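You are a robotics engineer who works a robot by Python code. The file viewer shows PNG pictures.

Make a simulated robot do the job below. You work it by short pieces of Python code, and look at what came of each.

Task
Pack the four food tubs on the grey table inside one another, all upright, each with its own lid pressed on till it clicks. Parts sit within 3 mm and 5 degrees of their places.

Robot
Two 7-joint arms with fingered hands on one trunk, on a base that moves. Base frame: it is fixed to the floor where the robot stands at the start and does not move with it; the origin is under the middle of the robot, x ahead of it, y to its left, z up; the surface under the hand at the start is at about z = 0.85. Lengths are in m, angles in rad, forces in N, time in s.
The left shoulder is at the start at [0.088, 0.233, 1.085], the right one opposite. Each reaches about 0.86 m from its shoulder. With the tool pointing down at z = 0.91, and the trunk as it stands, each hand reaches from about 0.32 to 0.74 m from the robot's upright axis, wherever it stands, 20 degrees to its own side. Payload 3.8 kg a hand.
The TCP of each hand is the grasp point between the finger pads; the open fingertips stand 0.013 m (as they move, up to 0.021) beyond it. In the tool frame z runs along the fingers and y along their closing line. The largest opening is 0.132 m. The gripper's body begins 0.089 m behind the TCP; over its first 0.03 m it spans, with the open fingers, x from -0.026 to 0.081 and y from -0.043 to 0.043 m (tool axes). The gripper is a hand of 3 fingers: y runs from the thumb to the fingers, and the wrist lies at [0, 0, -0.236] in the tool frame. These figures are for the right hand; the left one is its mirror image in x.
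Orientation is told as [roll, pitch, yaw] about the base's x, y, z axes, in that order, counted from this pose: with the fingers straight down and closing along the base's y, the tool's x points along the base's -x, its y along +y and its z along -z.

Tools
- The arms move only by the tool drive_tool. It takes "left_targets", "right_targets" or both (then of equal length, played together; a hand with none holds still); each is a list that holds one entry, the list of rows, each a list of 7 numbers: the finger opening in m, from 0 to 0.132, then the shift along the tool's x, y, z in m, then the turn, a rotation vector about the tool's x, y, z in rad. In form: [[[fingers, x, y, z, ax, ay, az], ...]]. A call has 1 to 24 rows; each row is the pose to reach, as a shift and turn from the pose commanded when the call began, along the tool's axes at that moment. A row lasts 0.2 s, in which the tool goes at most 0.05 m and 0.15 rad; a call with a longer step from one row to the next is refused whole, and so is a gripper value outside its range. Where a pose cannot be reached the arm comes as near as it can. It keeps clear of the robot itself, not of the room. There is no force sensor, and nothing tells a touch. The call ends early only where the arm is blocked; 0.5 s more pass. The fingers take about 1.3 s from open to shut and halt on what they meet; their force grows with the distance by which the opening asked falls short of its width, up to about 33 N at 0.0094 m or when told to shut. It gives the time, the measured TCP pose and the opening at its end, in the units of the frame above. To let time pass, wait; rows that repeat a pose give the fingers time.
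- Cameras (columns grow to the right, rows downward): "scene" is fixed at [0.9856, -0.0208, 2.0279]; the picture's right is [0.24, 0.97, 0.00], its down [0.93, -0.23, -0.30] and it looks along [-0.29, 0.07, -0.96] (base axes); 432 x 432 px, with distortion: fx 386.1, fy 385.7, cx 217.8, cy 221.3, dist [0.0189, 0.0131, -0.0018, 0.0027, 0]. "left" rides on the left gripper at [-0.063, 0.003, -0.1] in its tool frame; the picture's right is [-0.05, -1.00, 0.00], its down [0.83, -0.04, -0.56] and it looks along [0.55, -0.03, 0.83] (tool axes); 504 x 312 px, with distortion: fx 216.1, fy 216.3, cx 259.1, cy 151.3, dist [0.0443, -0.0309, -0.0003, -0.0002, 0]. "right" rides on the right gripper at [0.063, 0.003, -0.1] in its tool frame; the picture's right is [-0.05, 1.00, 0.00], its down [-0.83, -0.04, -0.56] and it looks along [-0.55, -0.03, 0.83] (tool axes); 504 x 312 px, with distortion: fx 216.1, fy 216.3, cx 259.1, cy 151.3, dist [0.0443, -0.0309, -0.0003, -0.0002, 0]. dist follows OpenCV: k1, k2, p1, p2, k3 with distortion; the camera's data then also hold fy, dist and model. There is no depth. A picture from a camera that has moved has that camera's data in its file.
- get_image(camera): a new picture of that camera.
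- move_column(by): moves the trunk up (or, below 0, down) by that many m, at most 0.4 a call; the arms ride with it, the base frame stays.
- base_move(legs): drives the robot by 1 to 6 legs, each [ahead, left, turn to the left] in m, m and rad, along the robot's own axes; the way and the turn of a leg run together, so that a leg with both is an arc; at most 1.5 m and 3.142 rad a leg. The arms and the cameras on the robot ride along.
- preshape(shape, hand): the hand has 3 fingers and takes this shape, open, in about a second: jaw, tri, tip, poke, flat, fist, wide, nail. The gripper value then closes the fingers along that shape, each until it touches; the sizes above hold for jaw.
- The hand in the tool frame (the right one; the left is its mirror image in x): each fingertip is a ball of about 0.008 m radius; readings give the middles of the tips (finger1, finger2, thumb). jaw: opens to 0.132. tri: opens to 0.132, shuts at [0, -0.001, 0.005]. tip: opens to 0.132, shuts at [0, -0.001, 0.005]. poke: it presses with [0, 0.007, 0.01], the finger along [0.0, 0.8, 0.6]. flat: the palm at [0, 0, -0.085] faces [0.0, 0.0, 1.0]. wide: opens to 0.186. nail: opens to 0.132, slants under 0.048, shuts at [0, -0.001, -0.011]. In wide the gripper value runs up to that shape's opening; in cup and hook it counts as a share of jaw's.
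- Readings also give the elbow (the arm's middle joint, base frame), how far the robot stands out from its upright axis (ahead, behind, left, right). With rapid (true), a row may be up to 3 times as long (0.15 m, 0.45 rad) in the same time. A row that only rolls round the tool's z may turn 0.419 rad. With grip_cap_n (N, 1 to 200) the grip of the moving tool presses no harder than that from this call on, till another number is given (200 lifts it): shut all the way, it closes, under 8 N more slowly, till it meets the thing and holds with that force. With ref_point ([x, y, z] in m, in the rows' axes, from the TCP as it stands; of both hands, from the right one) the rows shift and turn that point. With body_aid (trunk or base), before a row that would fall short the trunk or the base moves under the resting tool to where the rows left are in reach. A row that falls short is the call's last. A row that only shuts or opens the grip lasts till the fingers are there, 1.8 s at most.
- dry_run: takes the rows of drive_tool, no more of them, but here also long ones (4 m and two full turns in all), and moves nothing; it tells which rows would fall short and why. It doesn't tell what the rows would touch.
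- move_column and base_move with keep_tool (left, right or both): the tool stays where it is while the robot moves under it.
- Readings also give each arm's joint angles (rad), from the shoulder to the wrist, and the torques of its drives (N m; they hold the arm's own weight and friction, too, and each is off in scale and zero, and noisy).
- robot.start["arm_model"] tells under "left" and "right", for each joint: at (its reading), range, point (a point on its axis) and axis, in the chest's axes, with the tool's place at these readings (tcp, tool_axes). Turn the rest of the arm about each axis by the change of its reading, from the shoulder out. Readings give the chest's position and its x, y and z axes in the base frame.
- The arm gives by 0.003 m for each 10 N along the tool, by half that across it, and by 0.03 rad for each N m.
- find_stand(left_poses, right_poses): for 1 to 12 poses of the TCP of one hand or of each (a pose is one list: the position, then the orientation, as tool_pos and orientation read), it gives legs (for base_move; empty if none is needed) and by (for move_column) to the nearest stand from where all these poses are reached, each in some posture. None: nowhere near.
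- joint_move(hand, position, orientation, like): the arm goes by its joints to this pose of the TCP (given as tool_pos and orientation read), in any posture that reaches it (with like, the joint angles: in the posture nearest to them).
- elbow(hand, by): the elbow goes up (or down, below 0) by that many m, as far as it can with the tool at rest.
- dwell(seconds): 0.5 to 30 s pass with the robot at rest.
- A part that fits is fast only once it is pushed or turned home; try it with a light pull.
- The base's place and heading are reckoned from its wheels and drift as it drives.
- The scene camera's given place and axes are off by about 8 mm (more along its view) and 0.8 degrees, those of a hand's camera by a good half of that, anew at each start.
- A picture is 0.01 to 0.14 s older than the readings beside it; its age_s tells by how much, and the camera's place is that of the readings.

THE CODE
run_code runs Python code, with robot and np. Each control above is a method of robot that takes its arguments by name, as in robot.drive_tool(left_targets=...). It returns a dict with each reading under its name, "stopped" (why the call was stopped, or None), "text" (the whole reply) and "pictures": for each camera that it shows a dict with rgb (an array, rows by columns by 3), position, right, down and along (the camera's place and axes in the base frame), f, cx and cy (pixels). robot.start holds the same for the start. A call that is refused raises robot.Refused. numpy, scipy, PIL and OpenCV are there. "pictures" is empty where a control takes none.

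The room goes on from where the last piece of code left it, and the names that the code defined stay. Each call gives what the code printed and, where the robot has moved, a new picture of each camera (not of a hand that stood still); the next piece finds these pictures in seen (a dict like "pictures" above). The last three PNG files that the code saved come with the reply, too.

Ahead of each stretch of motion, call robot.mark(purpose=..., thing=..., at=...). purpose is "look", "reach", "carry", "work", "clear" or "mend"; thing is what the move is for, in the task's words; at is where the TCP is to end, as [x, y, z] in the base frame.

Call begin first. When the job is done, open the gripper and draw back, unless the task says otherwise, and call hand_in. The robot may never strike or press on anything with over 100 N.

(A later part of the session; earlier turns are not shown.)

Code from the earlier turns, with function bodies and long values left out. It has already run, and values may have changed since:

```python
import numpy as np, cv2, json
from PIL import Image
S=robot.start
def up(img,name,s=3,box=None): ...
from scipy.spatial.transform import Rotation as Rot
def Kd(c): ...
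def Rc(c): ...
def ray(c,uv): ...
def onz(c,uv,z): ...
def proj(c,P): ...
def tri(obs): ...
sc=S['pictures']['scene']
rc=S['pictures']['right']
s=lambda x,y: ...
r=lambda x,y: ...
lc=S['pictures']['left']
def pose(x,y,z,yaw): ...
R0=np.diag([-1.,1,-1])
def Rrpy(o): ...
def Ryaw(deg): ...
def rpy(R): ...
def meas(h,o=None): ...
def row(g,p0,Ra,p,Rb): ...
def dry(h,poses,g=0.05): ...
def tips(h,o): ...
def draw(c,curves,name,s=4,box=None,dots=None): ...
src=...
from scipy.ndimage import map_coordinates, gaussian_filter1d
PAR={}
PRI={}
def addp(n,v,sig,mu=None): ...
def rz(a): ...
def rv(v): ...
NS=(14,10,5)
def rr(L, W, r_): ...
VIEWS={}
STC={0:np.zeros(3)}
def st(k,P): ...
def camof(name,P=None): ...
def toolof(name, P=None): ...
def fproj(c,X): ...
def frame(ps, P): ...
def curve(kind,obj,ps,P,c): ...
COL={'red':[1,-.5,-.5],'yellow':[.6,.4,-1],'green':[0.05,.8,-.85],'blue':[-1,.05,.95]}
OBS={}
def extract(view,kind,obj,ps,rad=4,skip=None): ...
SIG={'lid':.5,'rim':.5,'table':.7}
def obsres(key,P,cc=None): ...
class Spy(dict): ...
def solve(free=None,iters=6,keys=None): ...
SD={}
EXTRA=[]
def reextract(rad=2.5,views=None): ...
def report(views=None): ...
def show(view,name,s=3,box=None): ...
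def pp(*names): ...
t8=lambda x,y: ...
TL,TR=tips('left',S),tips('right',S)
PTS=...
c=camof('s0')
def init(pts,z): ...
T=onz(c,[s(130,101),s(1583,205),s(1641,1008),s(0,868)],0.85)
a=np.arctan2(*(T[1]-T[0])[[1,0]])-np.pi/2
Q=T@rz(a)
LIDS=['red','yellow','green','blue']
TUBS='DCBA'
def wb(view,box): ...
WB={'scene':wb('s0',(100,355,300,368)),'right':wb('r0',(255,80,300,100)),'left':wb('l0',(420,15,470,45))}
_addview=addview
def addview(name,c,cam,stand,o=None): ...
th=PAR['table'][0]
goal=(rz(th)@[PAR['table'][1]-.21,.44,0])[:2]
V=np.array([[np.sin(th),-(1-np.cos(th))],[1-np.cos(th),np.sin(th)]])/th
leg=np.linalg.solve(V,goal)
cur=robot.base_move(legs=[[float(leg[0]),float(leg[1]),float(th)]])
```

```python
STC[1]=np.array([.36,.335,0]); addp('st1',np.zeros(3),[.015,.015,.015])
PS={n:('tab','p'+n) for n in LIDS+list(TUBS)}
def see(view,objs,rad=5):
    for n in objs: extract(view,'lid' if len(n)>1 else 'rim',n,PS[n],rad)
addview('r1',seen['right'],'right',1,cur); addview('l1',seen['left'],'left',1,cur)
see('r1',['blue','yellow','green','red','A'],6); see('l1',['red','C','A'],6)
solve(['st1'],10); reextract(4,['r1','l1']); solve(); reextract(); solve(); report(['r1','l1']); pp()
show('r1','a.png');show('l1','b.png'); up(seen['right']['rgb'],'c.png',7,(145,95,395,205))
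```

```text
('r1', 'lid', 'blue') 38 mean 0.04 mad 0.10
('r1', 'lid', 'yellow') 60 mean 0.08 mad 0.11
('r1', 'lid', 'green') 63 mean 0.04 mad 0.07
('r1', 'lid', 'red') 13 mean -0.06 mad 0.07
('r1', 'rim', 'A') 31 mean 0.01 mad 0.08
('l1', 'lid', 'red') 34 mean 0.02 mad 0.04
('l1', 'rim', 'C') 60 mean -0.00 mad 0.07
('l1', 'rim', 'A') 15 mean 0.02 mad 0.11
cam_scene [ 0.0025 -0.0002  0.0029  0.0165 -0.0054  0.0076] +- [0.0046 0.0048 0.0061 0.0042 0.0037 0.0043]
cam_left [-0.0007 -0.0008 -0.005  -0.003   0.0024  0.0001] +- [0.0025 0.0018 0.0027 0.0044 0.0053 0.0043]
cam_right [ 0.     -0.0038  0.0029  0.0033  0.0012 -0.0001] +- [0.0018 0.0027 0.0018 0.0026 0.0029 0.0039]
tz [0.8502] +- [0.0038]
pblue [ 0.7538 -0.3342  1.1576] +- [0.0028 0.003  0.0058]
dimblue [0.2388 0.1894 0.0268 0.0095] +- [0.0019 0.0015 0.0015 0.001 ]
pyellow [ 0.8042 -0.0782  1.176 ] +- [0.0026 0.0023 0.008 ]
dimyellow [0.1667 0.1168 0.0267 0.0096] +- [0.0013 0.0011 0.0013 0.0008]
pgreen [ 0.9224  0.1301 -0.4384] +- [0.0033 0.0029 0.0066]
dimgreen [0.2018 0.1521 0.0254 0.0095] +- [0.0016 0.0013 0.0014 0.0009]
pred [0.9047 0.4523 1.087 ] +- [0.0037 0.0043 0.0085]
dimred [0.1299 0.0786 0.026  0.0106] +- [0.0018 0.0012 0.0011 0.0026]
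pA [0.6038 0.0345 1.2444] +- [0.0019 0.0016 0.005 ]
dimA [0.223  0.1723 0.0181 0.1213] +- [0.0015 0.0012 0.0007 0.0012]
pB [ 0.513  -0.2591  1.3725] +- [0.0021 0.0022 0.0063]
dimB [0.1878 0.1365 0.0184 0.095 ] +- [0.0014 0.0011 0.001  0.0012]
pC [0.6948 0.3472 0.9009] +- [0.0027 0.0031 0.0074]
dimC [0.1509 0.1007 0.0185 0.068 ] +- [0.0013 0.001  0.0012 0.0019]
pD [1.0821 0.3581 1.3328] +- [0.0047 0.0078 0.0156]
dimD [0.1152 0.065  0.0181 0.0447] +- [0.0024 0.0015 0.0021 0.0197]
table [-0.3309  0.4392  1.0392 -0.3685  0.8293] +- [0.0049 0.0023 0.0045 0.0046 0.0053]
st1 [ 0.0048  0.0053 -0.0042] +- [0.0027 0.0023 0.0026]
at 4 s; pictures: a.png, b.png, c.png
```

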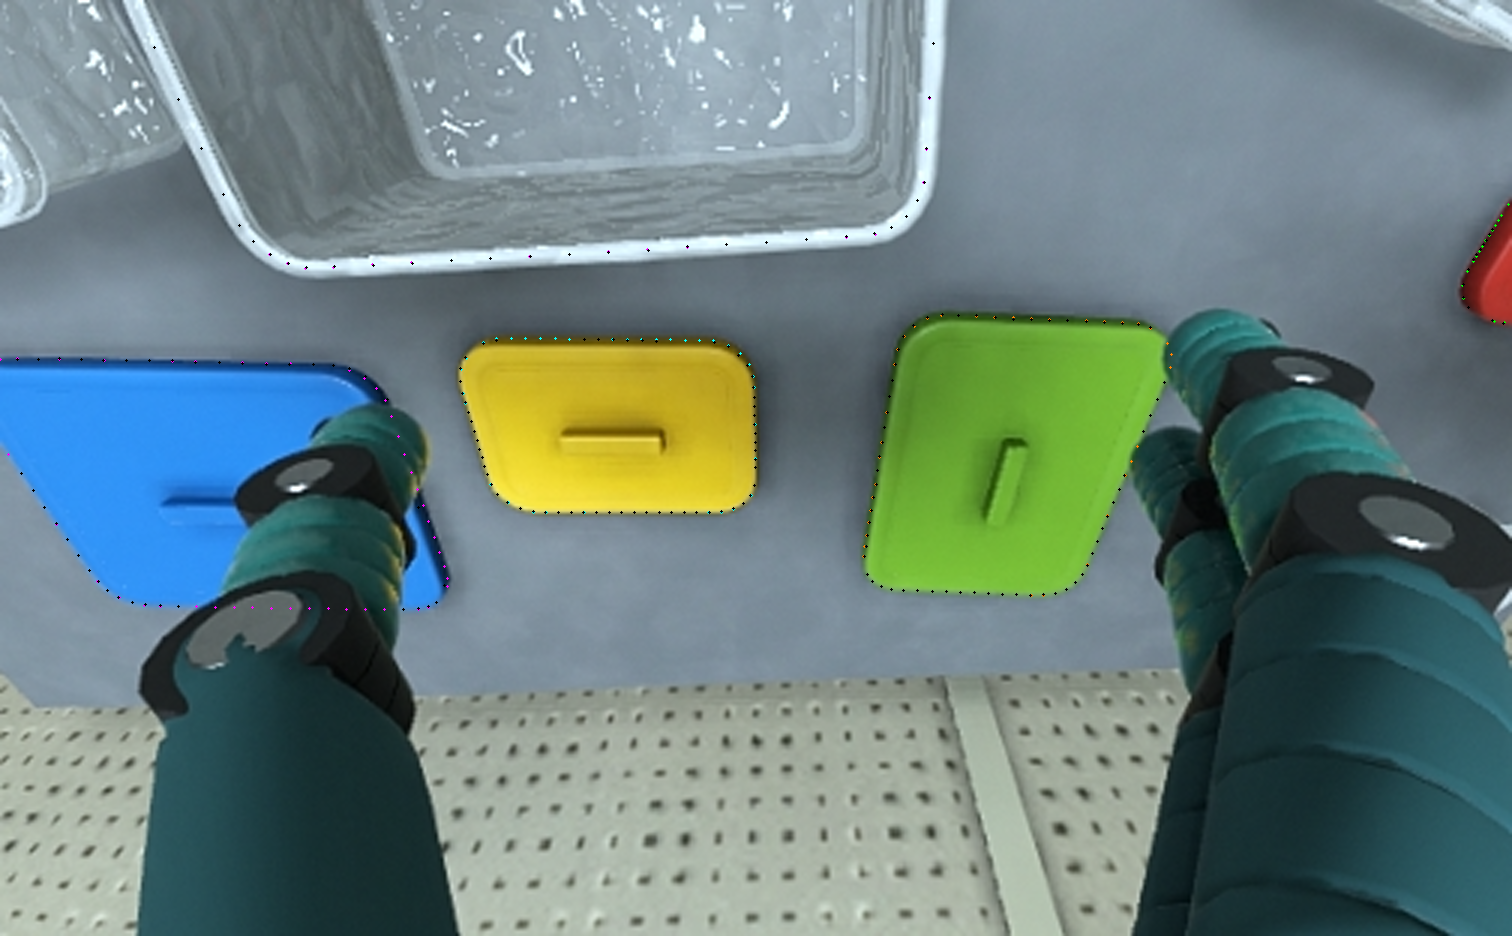

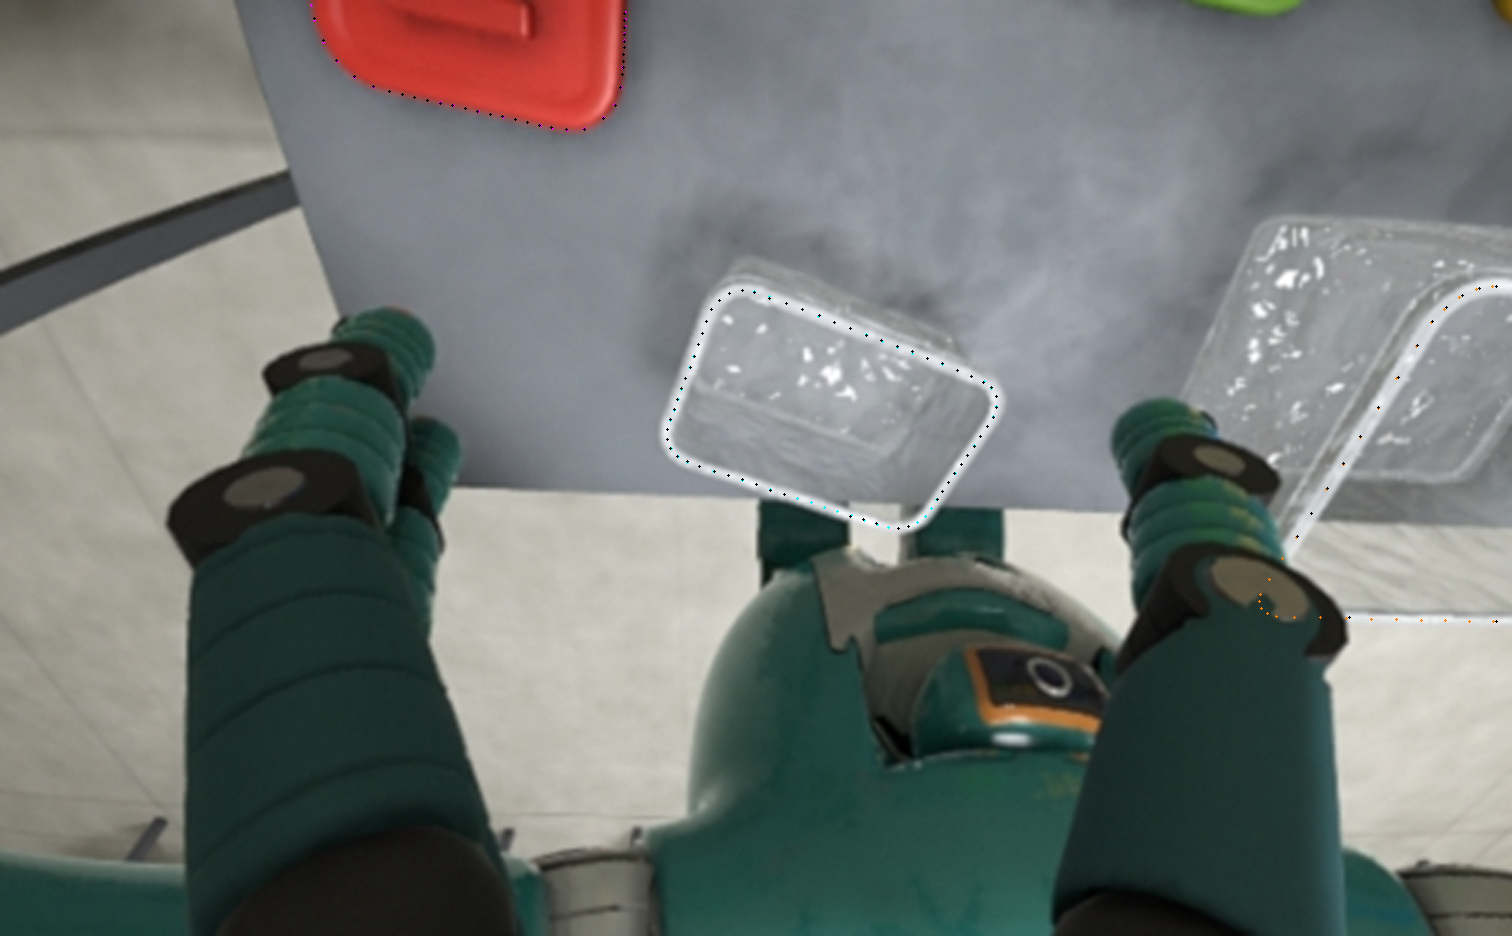

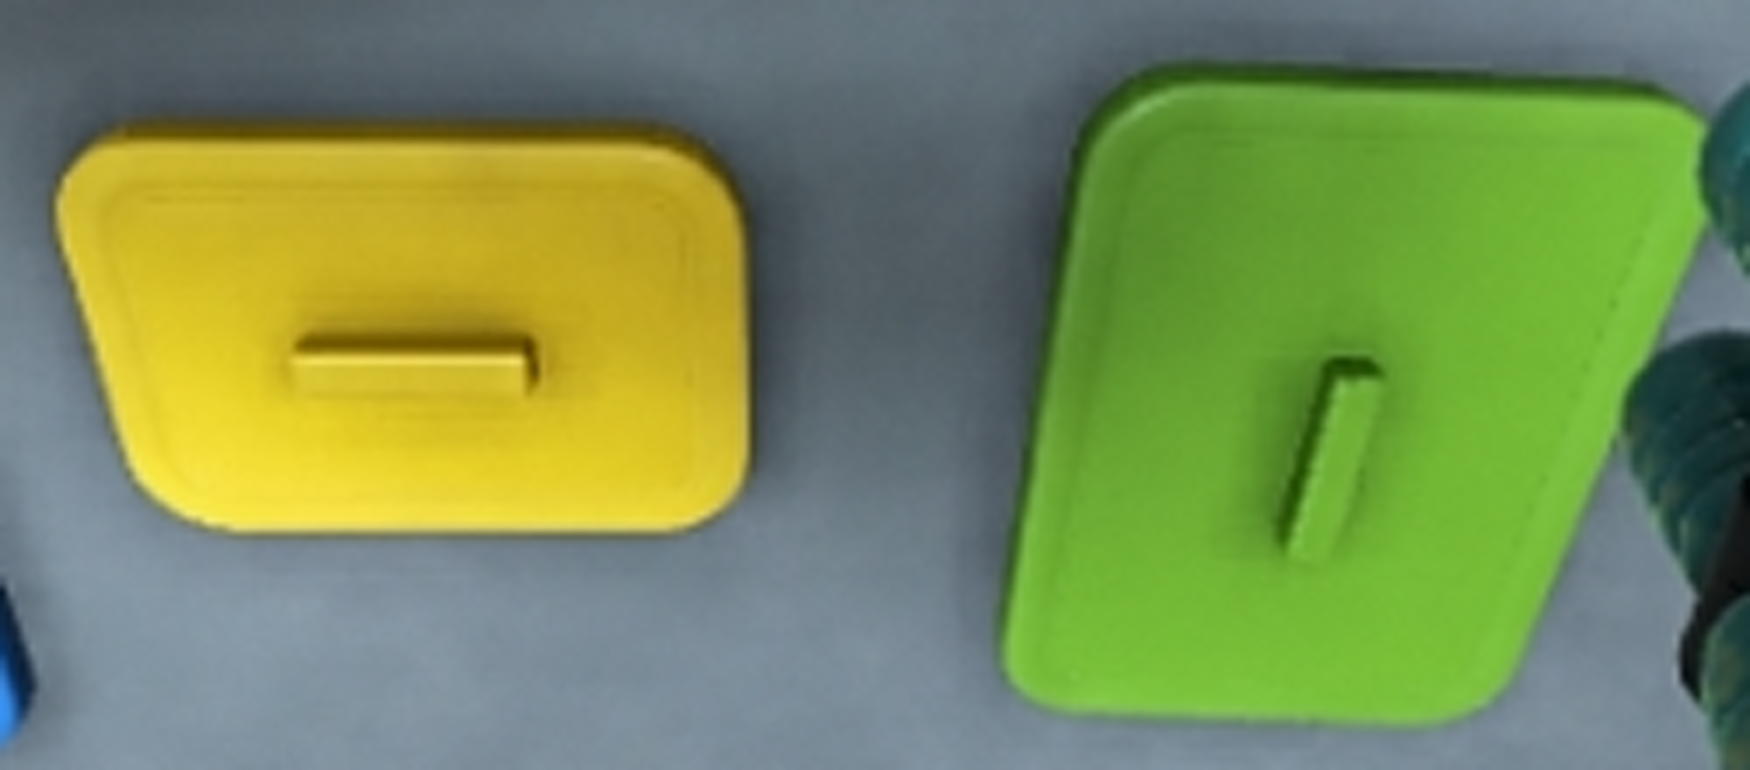

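```python
src2=r'''
from scipy.spatial.transform import Slerp
STAND=1
def w2b(p,yaw):
    Rs,ts=st(STAND,PAR); return Rs.T@(np.array(p,float)-ts),yaw-PAR['st%d'%STAND][2]
def b2w(p):
    Rs,ts=st(STAND,PAR); return Rs@np.array(p,float)+ts
def RY(a): return rz(a)@R0
def plan(h,wps,step=.04,astep=.135,round_=.03,nmin=1,ease=True):
    # wps: (p,R,g) in the reported base frame; returns poses along a corner-rounded path
    p0,Ra=CMD[h]; W=[(p0,Ra,GAP[h])]+list(wps)
    Ls=[max(np.linalg.norm(W[i+1][0]-W[i][0])/step,Rot.from_matrix(W[i][1].T@W[i+1][1]).magnitude()/astep,1e-3) for i in range(len(W)-1)]
    T=np.r_[0,np.cumsum(Ls)]; tt=np.linspace(0,T[-1],600)
    Rr=Slerp(T,Rot.from_matrix([w[1] for w in W]))
    X=np.stack([np.interp(tt,T,[w[0][k] for w in W]) for k in range(3)],1); G=np.interp(tt,T,[w[2] for w in W])
    if len(W)>2 and round_>0:
        sg=round_/step/2/(tt[1]-tt[0]); m=min(int(4*sg)+1,598)
        Xp=np.vstack([2*X[0]-X[m:0:-1],X,2*X[-1]-X[-2:-m-2:-1]]); X=gaussian_filter1d(Xp,sg,axis=0)[m:-m]
    n=max(nmin,int(np.ceil(T[-1]+(1 if ease and T[-1]>1 else 0))))
    w=np.ones(n)
    if ease and n>2: w[0]=w[-1]=.5
    ts=np.cumsum(w)/w.sum()*T[-1]; ts[-1]=T[-1]
    out=[(np.array([np.interp(t,tt,X[:,k]) for k in range(3)]),Rr(min(t,T[-1])).as_matrix(),float(np.interp(t,tt,G))) for t in ts]
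    out[-1]=W[-1]; return out
def rows_of(h,ps):
    p0,Ra=CMD[h]; return [row(g,p0,Ra,p,R) for p,R,g in ps]
def play(test=False,**kw):
    global cur
    hs={h:kw.pop(h) for h in ('left','right') if h in kw}; n=max(len(v) for v in hs.values())
    hs={h:v+[v[-1]]*(n-len(v)) for h,v in hs.items()}
    if test:
        print(robot.dry_run(**{h+'_targets':[rows_of(h,v[::-1][::int(np.ceil(n/24))][::-1])] for h,v in hs.items()})['text'].split('\n')[0]); return
    for k in range(0,n,24):
        cur=robot.drive_tool(**{h+'_targets':[rows_of(h,v[k:k+24])] for h,v in hs.items()},**kw)
        for h,v in hs.items():
            p,R,g=v[k:k+24][-1]; CMD[h]=(np.array(p),R); GAP[h]=g; status(h)
        if cur['stopped']: print('STOPPED',cur['stopped']); print(cur['text']); break
    return cur
def status(h):
    p,R=meas(h); pc,Rc_=CMD[h]
    print(h,'t',cur['t'],'pos',p,'rpy deg',np.degrees(rpy(R)).round(2),'err mm',((p-pc)*1e3).round(1),'deg',np.degrees(Rot.from_matrix(R@Rc_.T).as_rotvec()).round(2),'gap',cur[h+'_finger_gap'])
    print('   tips',cur[h+'_fingertips'],'q',cur[h+'_joint angles'],'tau',cur[h+'_joint torques'])
    LOG.append((h,cur,CMD[h]))
LOG=[]
'''
open('mot.py','w').write(src2); exec(src2)
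CMD={h:(meas(h)[0],RY(-.333)) for h in('left','right')}; GAP={'left':.132,'right':.132}
p,a=w2b([*PAR['pred'][:2],.985],PAR['pred'][2])
ps=plan('left',[(p,RY(a),.03)]); print(len(ps)); play(left=ps,test=True)
robot.mark(purpose='reach',thing='red lid',at=[float(p[0]),float(p[1]),.875])
play(left=ps);
```

```text
12
every row is in reach
left t 7.2 pos [0.8982 0.45   0.9846] rpy deg [ 0.23 -0.11 62.51] err mm [-1.3  0.7 -0.4] deg [ 0.21  0.15 -0.01] gap 0.0314
   tips [[-0.0116, 0.0204, 0.0045], [0.0116, 0.0208, 0.0042], [-0.0004, -0.0202, 0.0022]] q [2.093, 1.52, -1.286, 1.887, -1.248, 1.7, 0.721] tau [11.6, 2.27, 6.32, 0.57, -0.23, 0.15, 0.13]
at 7 s; pictures: scene, left
```

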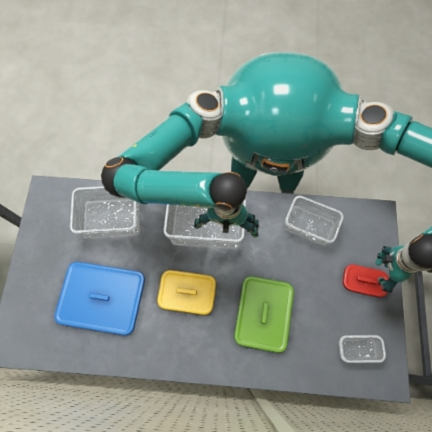

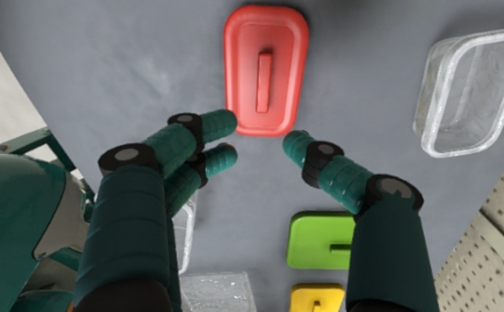

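```python
addview('l2',seen['left'],'left',1,cur)
see('l2',['red','green','yellow','C'],5); see('l2',['D'],8)
show('l2','a.png'); solve(); reextract(); solve(); report(['l2']); pp()
show('l2','b.png'); up(seen['left']['rgb'],'c.png',7,(180,0,360,175))
```

```text
('l2', 'lid', 'red') 50 mean -0.06 mad 0.07
('l2', 'lid', 'green') 26 mean -0.03 mad 0.05
('l2', 'lid', 'yellow') 29 mean 0.08 mad 0.17
('l2', 'rim', 'C') 20 mean -0.06 mad 0.13
('l2', 'rim', 'D') 44 mean 0.03 mad 0.10
cam_scene [ 0.0014  0.0014  0.0034  0.0177 -0.0045  0.0094] +- [0.0042 0.0046 0.0047 0.0039 0.0032 0.004 ]
cam_left [-0.0021 -0.0007 -0.0051 -0.0023  0.0052  0.0003] +- [0.0013 0.0014 0.002  0.0024 0.0036 0.0036]
cam_right [ 0.0009 -0.0031  0.0024  0.002   0.0003  0.002 ] +- [0.0016 0.0021 0.0017 0.0022 0.0027 0.0033]
tz [0.8521] +- [0.0026]
pblue [ 0.7535 -0.3337  1.155 ] +- [0.0026 0.0028 0.0054]
dimblue [0.238  0.1891 0.0266 0.0094] +- [0.0016 0.0012 0.0015 0.001 ]
pyellow [ 0.8043 -0.0784  1.1795] +- [0.0022 0.0021 0.0069]
dimyellow [0.1662 0.116  0.0261 0.0098] +- [0.001  0.0008 0.0012 0.0007]
pgreen [ 0.9225  0.1291 -0.4409] +- [0.0026 0.0023 0.0059]
dimgreen [0.2011 0.1515 0.0256 0.0101] +- [0.0011 0.0009 0.0012 0.0006]
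pred [0.9055 0.4511 1.0868] +- [0.0029 0.0025 0.0062]
dimred [0.1299 0.0803 0.0264 0.0094] +- [0.001  0.0006 0.0009 0.0014]
pA [0.6045 0.0345 1.2425] +- [0.0015 0.0013 0.0046]
dimA [0.2226 0.1723 0.0179 0.1206] +- [0.0011 0.0009 0.0007 0.0008]
pB [ 0.5132 -0.2584  1.3711] +- [0.0019 0.002  0.006 ]
dimB [0.1875 0.1364 0.0182 0.0943] +- [0.0011 0.0009 0.001  0.001 ]
pC [0.6958 0.3464 0.8995] +- [0.0021 0.0017 0.0056]
dimC [0.1505 0.1006 0.019  0.0674] +- [0.0009 0.0006 0.001  0.001 ]
pD [1.0829 0.3576 1.3354] +- [0.0033 0.003  0.0074]
dimD [0.1147 0.0648 0.0177 0.0413] +- [0.0007 0.0006 0.0009 0.001 ]
table [-0.3329  0.4396  1.0384 -0.3659  0.8294] +- [0.0045 0.0021 0.0039 0.0038 0.0034]
st1 [ 0.0047  0.0044 -0.0041] +- [0.0024 0.0021 0.0025]
at 7 s; pictures: a.png, b.png, c.png
```

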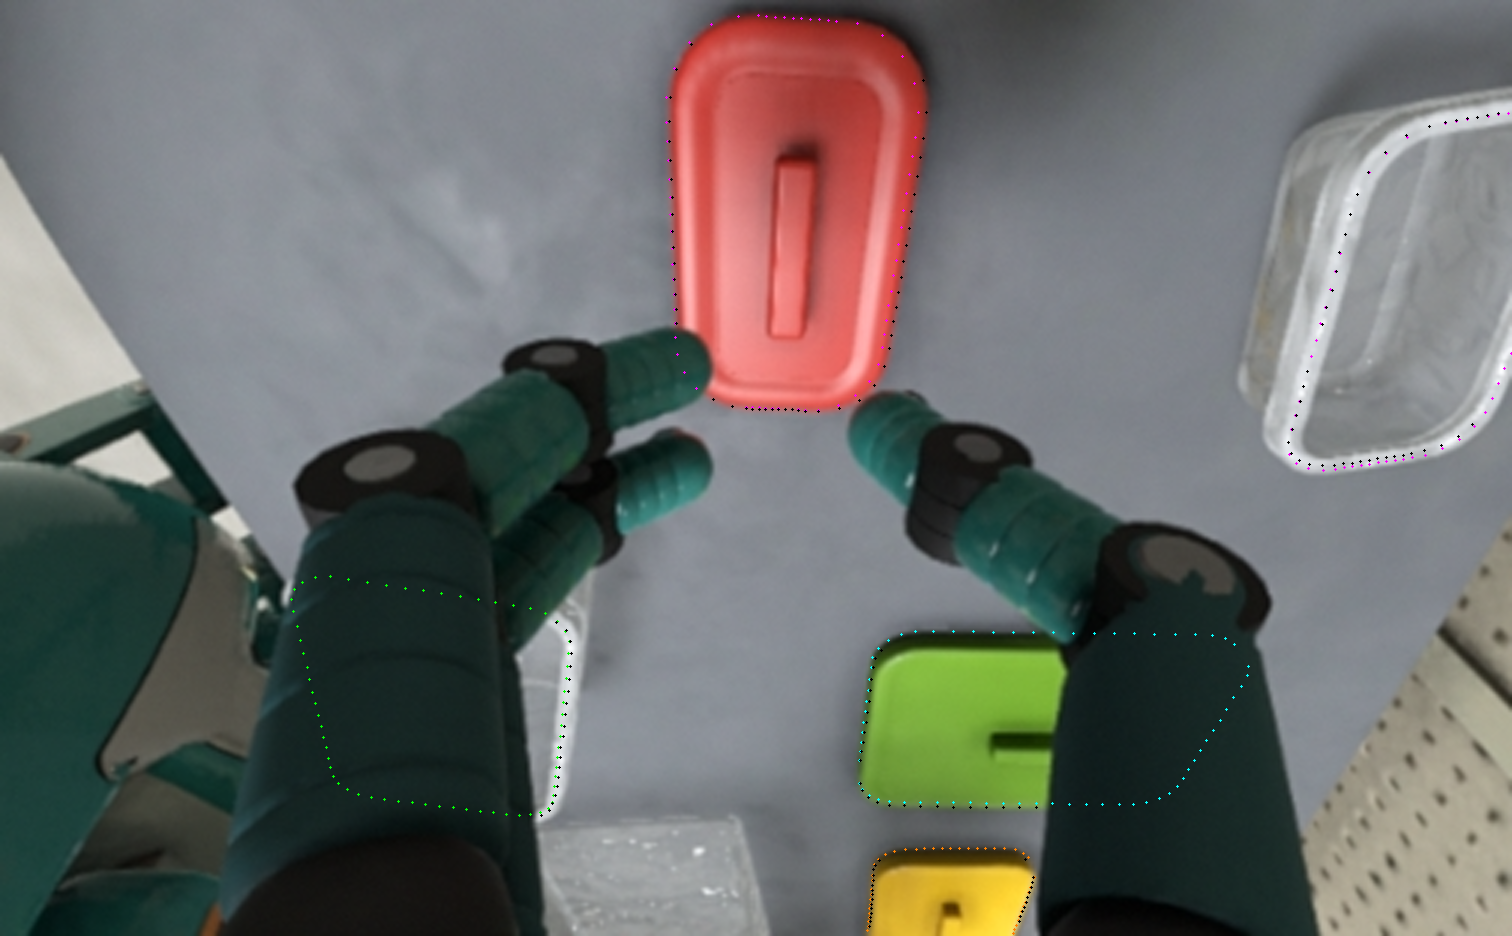

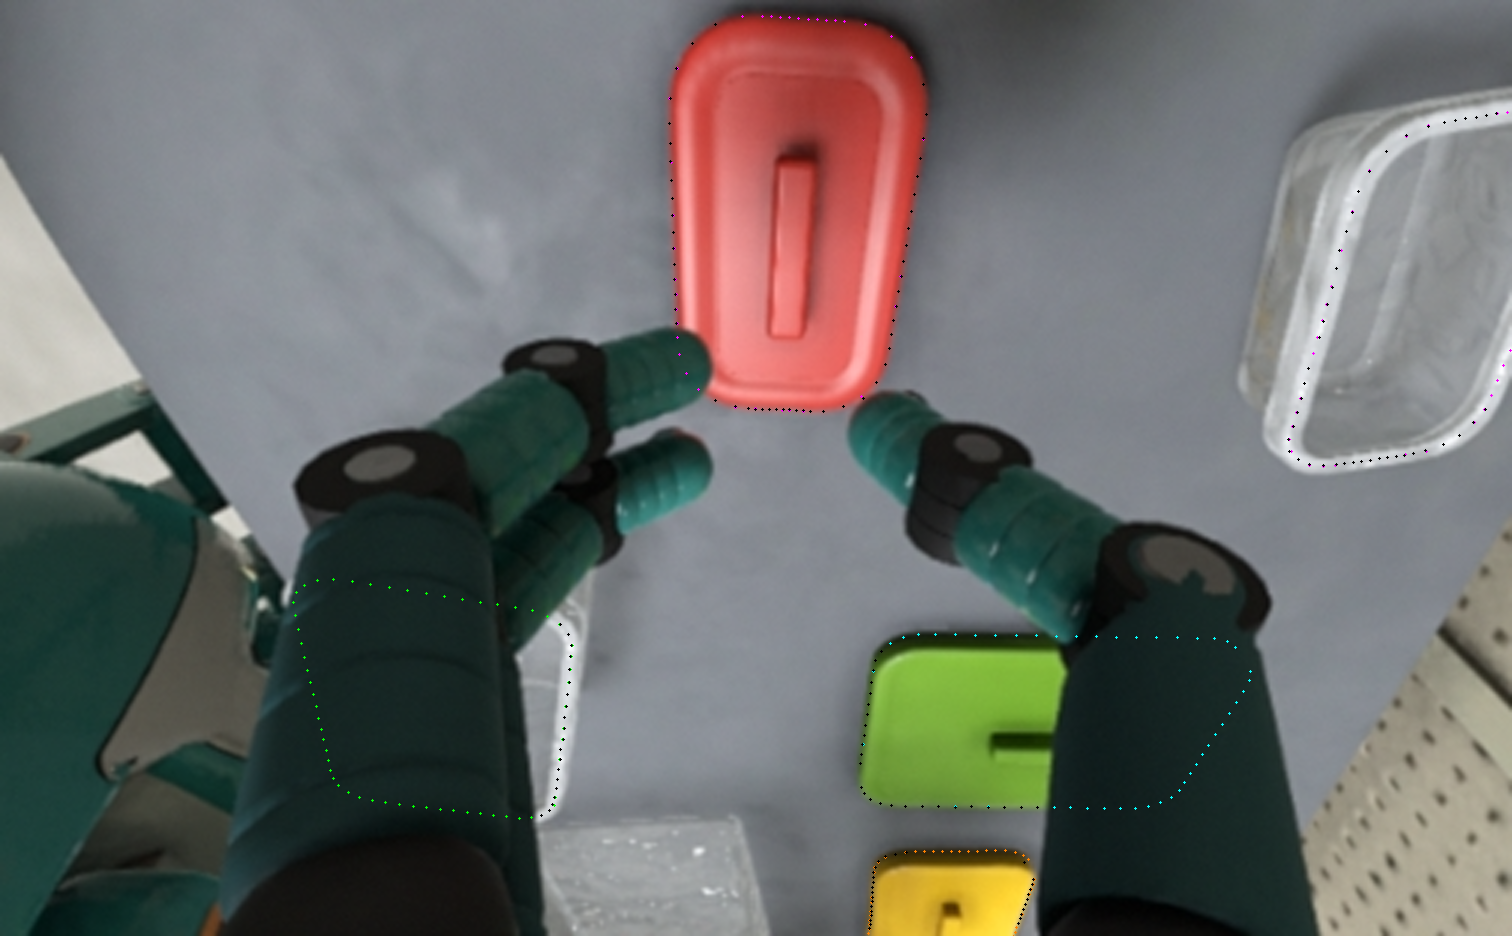

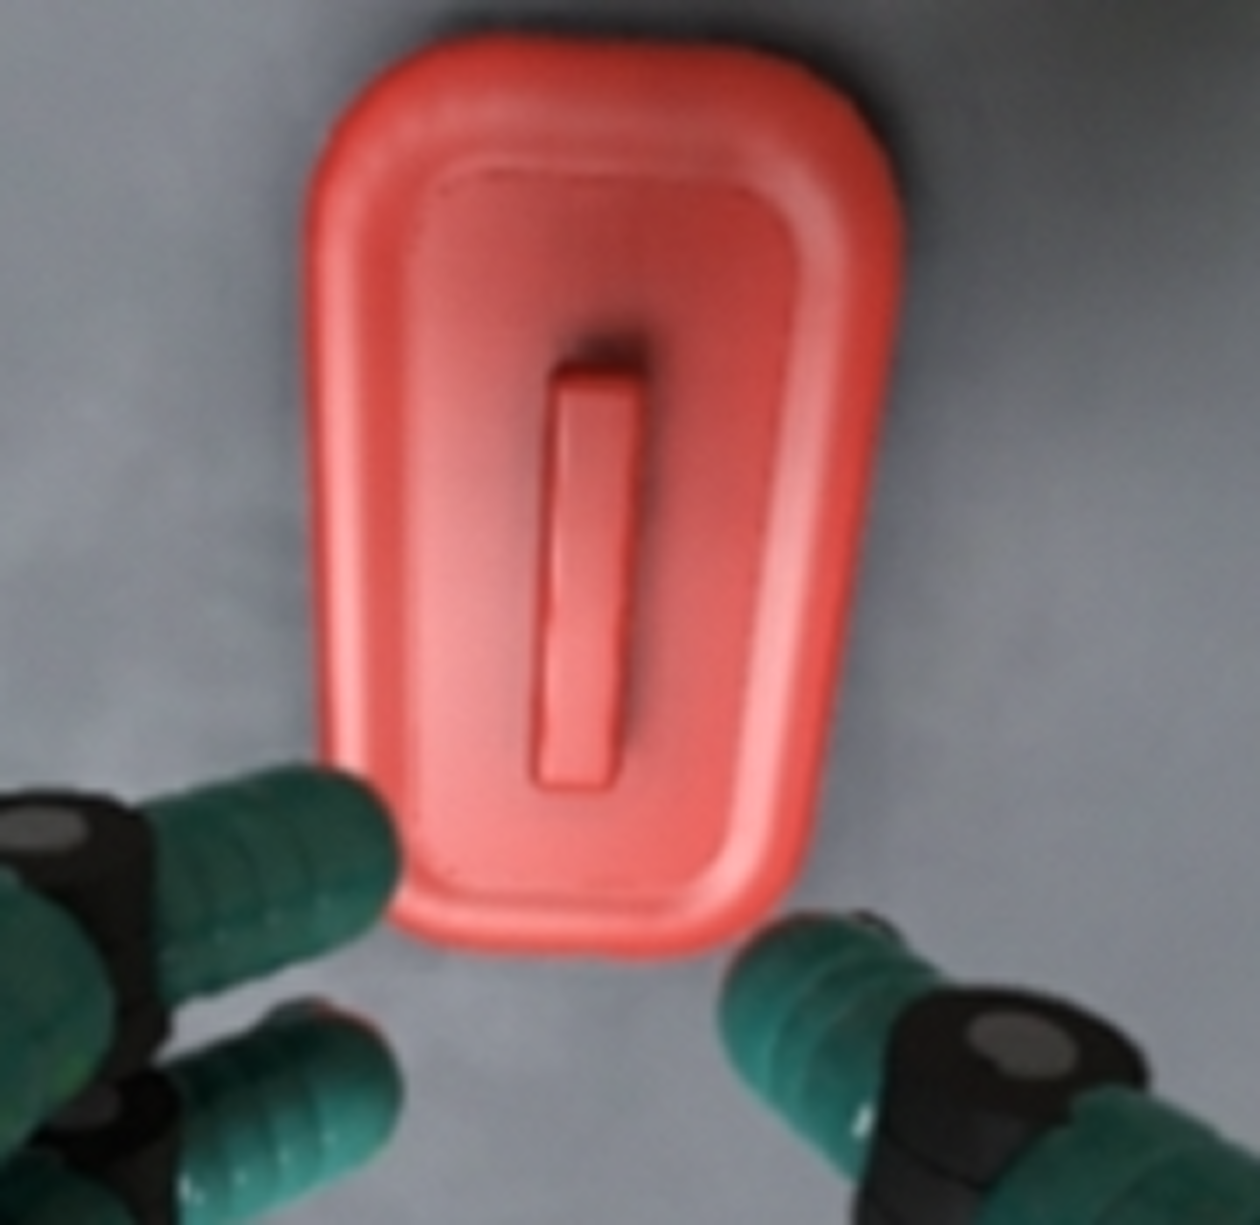

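```python
def cr(x,y,s_,x0,y0): return np.array([(x+.5)/s_-.5+x0,(y+.5)/s_-.5+y0])
addp('handle',[.056,.012,.022,.010],[.01,.005,.01,.005])
def hpt(n,sx,sy,zi=2):
    def fn(P):
        o,R=frame(('tab','p'+n),P); h=P['handle']; return o+R@np.array([sx*h[0]/2,sy*h[1]/2,h[zi]])
    return fn
def addh(view,n,uvs,zi=2):
    c=camof(view)
    for uv in uvs:
        best=min([(sx,sy) for sx in(1,-1) for sy in(1,-1)],key=lambda k:np.linalg.norm(fproj(c,hpt(n,*k,zi)(PAR)[None])[0]-uv))
        PTS.append((view,hpt(n,*best,zi),uv,.7))
addh('l2','red',[cr(*q,7,180,0) for q in [(551,378),(644,381),(616,792),(531,788)]])
addh('r1','yellow',[cr(*q,7,145,95) for q in [(295,348),(533,349),(533,395),(292,394)]])
addh('r1','green',[cr(*q,7,145,95) for q in [(1335,374),(1383,377),(1334,563),(1286,561)]])
addh('r1','yellow',[cr(*q,7,145,95) for q in [(302,334),(537,335)]],3)
solve(); pp('handle','tz')
for v,fn,uv,sg in PTS[4:]: print(v,(fproj(camof(v),fn(PAR)[None])[0]-uv).round(2),end='; ')
def tipballs(view,r_=.008):
    p,R=toolof(view); c=camof(view); out=[]
    for t in VIEWS[view]['o'][VIEWS[view]['cam']+'_fingertips']:
        X=p+R@np.array(t); v=X-c['position']; v/=np.linalg.norm(v); a=np.cross(v,[0,1,0]);a/=np.linalg.norm(a);b=np.cross(v,a); an=np.linspace(0,6.28,50)
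        out.append(X+r_*(np.outer(np.cos(an),a)+np.outer(np.sin(an),b)))
    return out
draw(camof('l2'),tipballs('l2'),'a.png',8,(170,90,350,200))
draw(camof('l1'),tipballs('l1'),'b.png',4,(80,80,440,200))
draw(camof('r1'),tipballs('r1'),'c.png',4,(80,80,440,200));
```

```text
handle [0.0585 0.0126 0.0199 0.0108] +- [0.0006 0.0006 0.0008 0.0016]
tz [0.8523] +- [0.0026]
l2 [-0.08 -0.65]; l2 [ 0.27 -0.27]; l2 [-0.49  0.06]; l2 [-0.02  0.05]; r1 [-0.44  0.67]; r1 [-0.69  0.57]; r1 [0.01 0.03]; r1 [1.32 0.15]; r1 [0.04 0.32]; r1 [0.34 0.18]; r1 [-0.72 -0.7 ]; r1 [-0.45 -0.68]; r1 [-0.   -0.04]; r1 [-0.5  -0.13];
at 7 s; pictures: a.png, b.png, c.png
```

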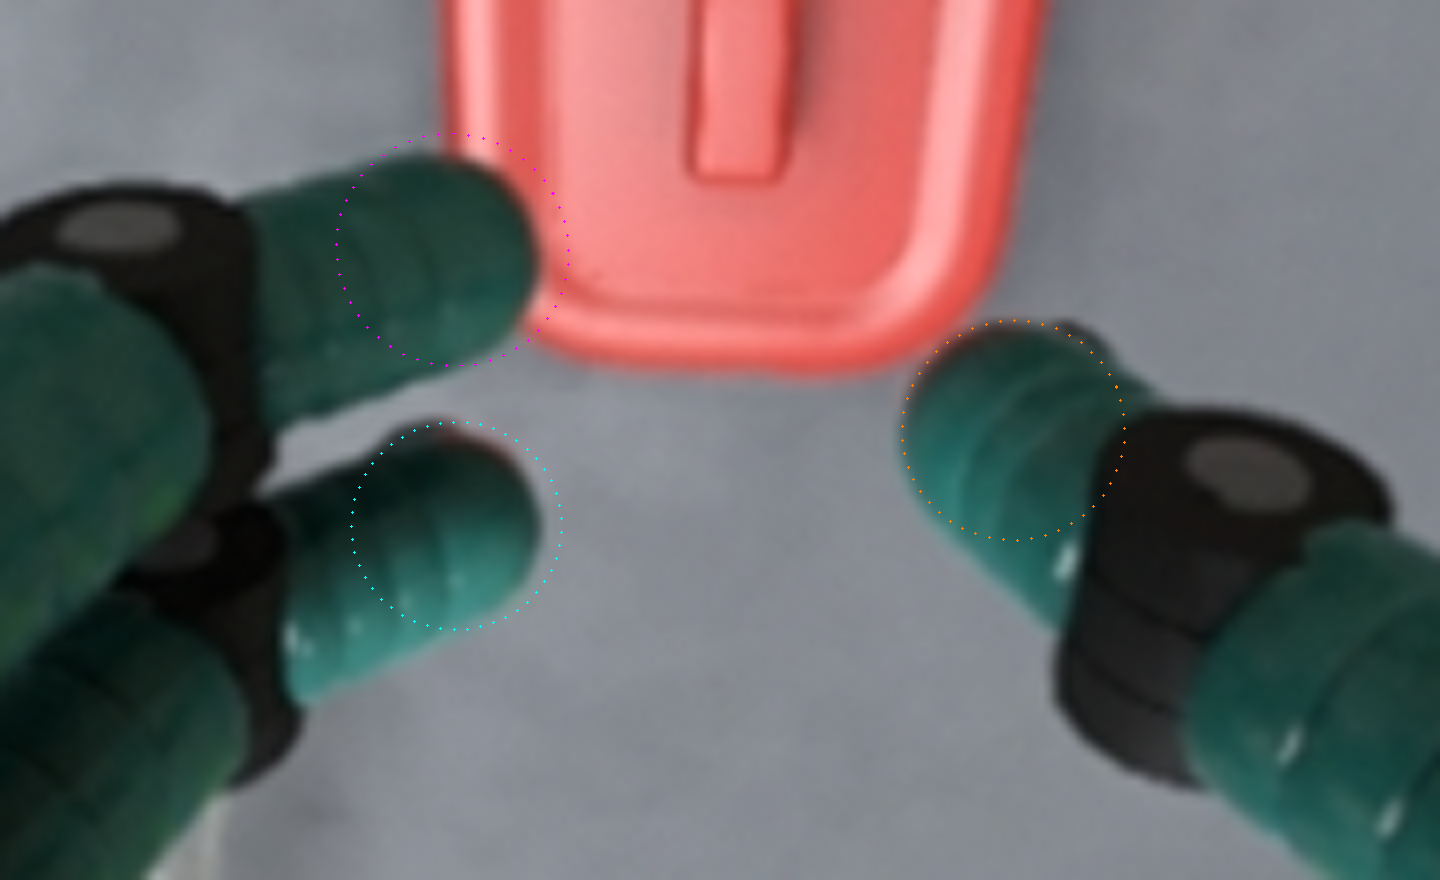

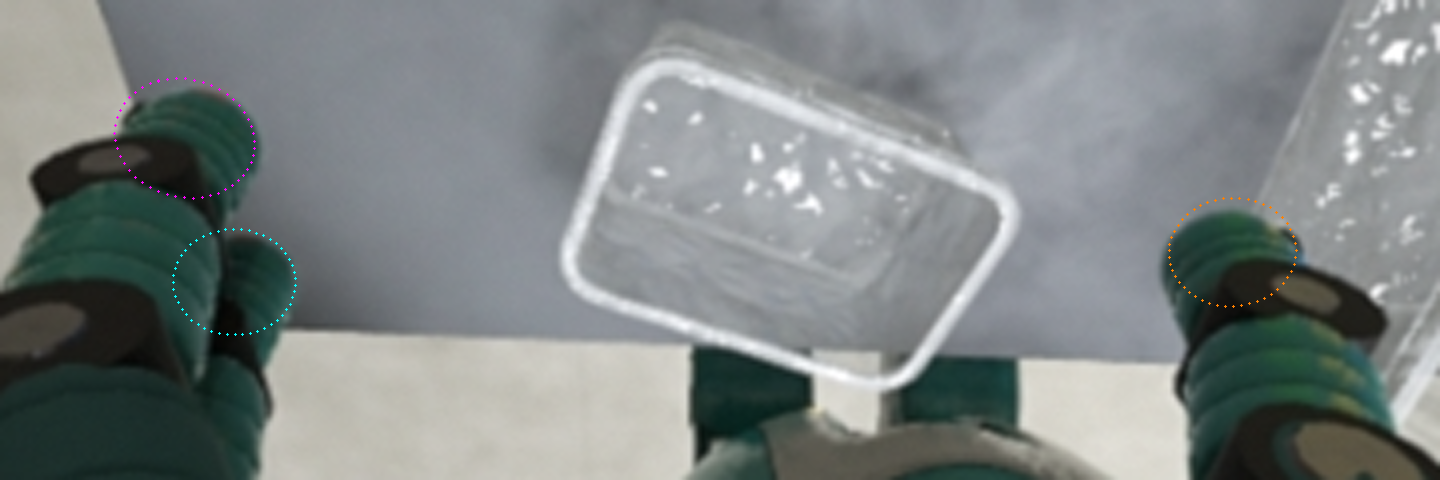

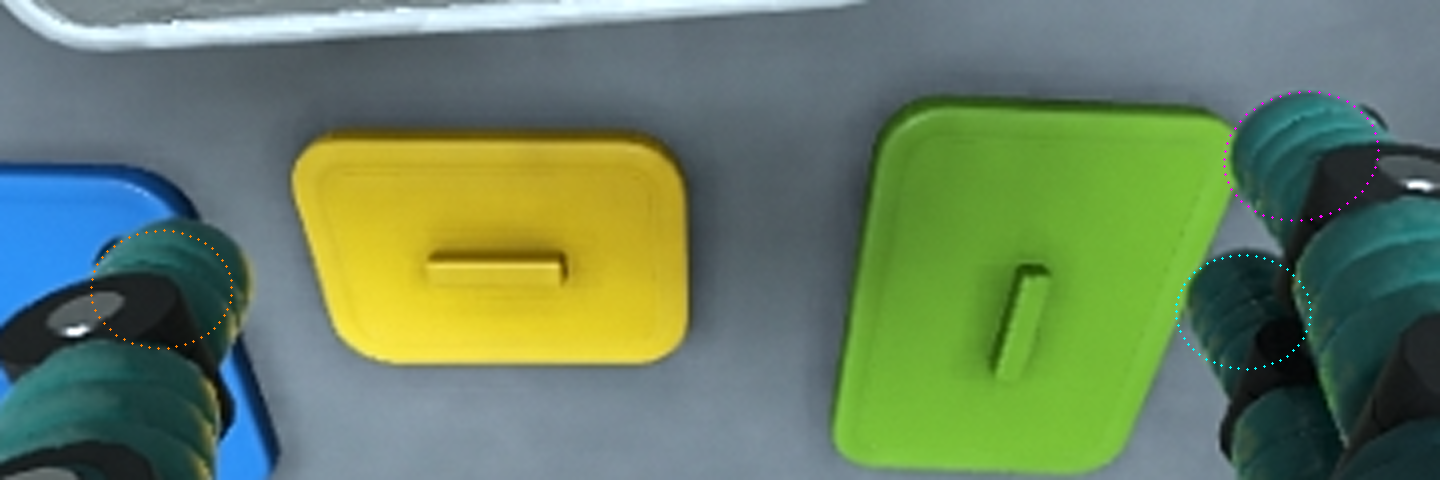

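```python
p,a=w2b([*PAR['pred'][:2],.882],PAR['pred'][2]); print(p,np.degrees(a))
robot.mark(purpose='reach',thing='red lid',at=[float(p[0]),float(p[1]),.875])
play(left=plan('left',[(p,RY(a),.03)]))
addview('l3',cur['pictures']['left'],'left',1,cur); see('l3',['red','green','yellow','C','D'],5)
show('l3','a.png'); up(cur['pictures']['left']['rgb'],'b.png',6,(150,0,380,240))
```

```text
[0.9004 0.4488 0.882 ] 62.55726247889166
left t 8.4 pos [0.8979 0.4482 0.8826] rpy deg [ 0.4  -0.29 62.34] err mm [-2.5 -0.6  0.6] deg [ 0.44  0.22 -0.22] gap 0.0307
   tips [[-0.0125, 0.0237, 0.0045], [0.0119, 0.0233, 0.0052], [0.0002, -0.0239, 0.0047]] q [1.908, 1.506, -1.374, 1.976, -1.398, 1.468, 0.747] tau [11.21, 4.8, 6.52, 1.46, -0.18, 0.01, 0.13]
Traceback (most recent call last):
  File "code14", line 5, in <module>
    addview('l3',cur['pictures']['left'],'left',1,cur); see('l3',['red','green','yellow','C','D'],5)
                 ~~~~~~~~~~~~~~~^^^^^^^^
KeyError: 'left'
at 8 s; pictures: scene, left
```

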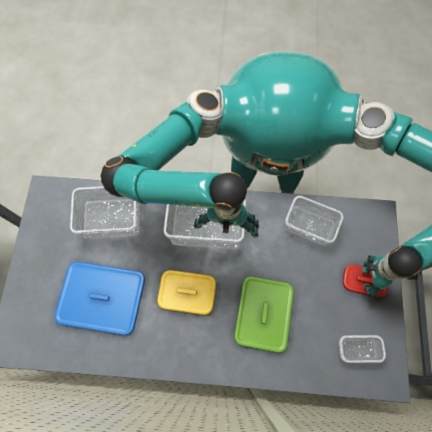

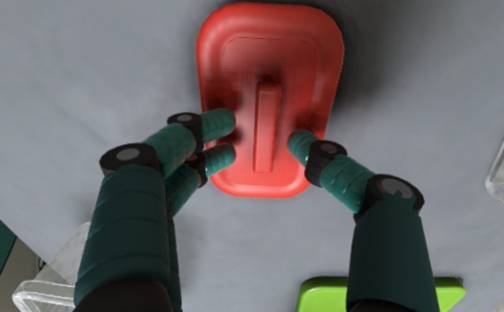

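```python
MOUNT={}
for h in('left','right'):
    p,R=meas(h,S); c=S['pictures'][h]; MOUNT[h]=(R.T@(c['position']-p),R.T@Rc(c))
def tool_from_cam(h,c):
    R=Rc(c)@MOUNT[h][1].T; return c['position']-R@MOUNT[h][0],R
for nm in('l1','l2'):
    p,R=tool_from_cam('left',VIEWS[nm]['c']); p2,R2=meas('left',VIEWS[nm]['o']); print(nm,(p-p2)*1e3,np.degrees(Rot.from_matrix(R@R2.T).as_rotvec()))
def snap(name,h):
    global cur
    o=robot.get_image(camera=h); c=o['pictures'][h]
    if 'left_tool_pos' in o: cur=o
    addview(name,c,h,STAND,cur); return c
c=snap('l3','left'); print(cur['text']); status('left')
p,R=tool_from_cam('left',c); print(p,np.degrees(rpy(R)), tool_from_cam('left',seen['left'])[0])
see('l3',['red','green','C','D'],5)
show('l3','a.png'); up(c['rgb'],'b.png',6,(150,0,380,240))
```

```text
l1 [-1.5177  0.3818  0.6711] [0.0913 0.0978 0.1353]
l2 [-0.4479 -0.412   0.4849] [-0.1655  0.043   0.1228]
t: 8.4
left_tool_pos: [0.8979, 0.4482, 0.8826]
left_orientation: [0.007, -0.005, 1.088]
left_finger_gap: 0.0307
left_shape: jaw
left_fingertips: [[-0.0125, 0.0237, 0.0045], [0.0119, 0.0233, 0.0052], [0.0002, -0.0239, 0.0047]]
left_joint angles: [1.908, 1.506, -1.374, 1.976, -1.398, 1.468, 0.747]
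left_joint torques: [11.21, 4.8, 6.52, 1.46, -0.18, 0.01, 0.13]
left_elbow: [0.7726, 0.7169, 1.148]
right_tool_pos: [0.705, 0.0626, 1.0973]
right_orientation: [0.0, -0.002, -0.335]
right_finger_gap: 0.1321
right_shape: jaw
right_fingertips: [[0.0119, 0.0744, 0.0051], [-0.0118, 0.0738, 0.0048], [0.0006, -0.0752, 0.0036]]
right_joint angles: [2.19, 1.121, -0.911, 1.854, 2.051, -2.004, -0.173]
right_joint torques: [13.96, 3.47, 4.75, -0.9, 0.24, -0.13, 0.03]
right_elbow: [0.5544, -0.1551, 1.1912]
left joints allow a turn about the tool's z of: [3.665, -2.269]
trunk travel left (down, up): [-0.375, 0.107]
robot x, y, heading: [0.3562, 0.3334, -0.331]
stands out: [0.539, 0.28, 0.571, 0.47]
chest position: [0.3972, 0.3199, 1.0777]
chest axes: [[0.8462, -0.2915, -0.4461], [0.3257, 0.9455, 0.0], [0.4218, -0.1453, 0.895]]
left t 8.4 pos [0.8979 0.4482 0.8826] rpy deg [ 0.4  -0.29 62.34] err mm [-2.5 -0.6  0.6] deg [ 0.44  0.22 -0.22] gap 0.0307
   tips [[-0.0125, 0.0237, 0.0045], [0.0119, 0.0233, 0.0052], [0.0002, -0.0239, 0.0047]] q [1.908, 1.506, -1.374, 1.976, -1.398, 1.468, 0.747] tau [11.21, 4.8, 6.52, 1.46, -0.18, 0.01, 0.13]
[0.8974 0.4494 0.8826] [ 0.3106 -0.0426 62.5471] [0.8974 0.4494 0.8826]
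at 8 s; pictures: a.png, b.png
```

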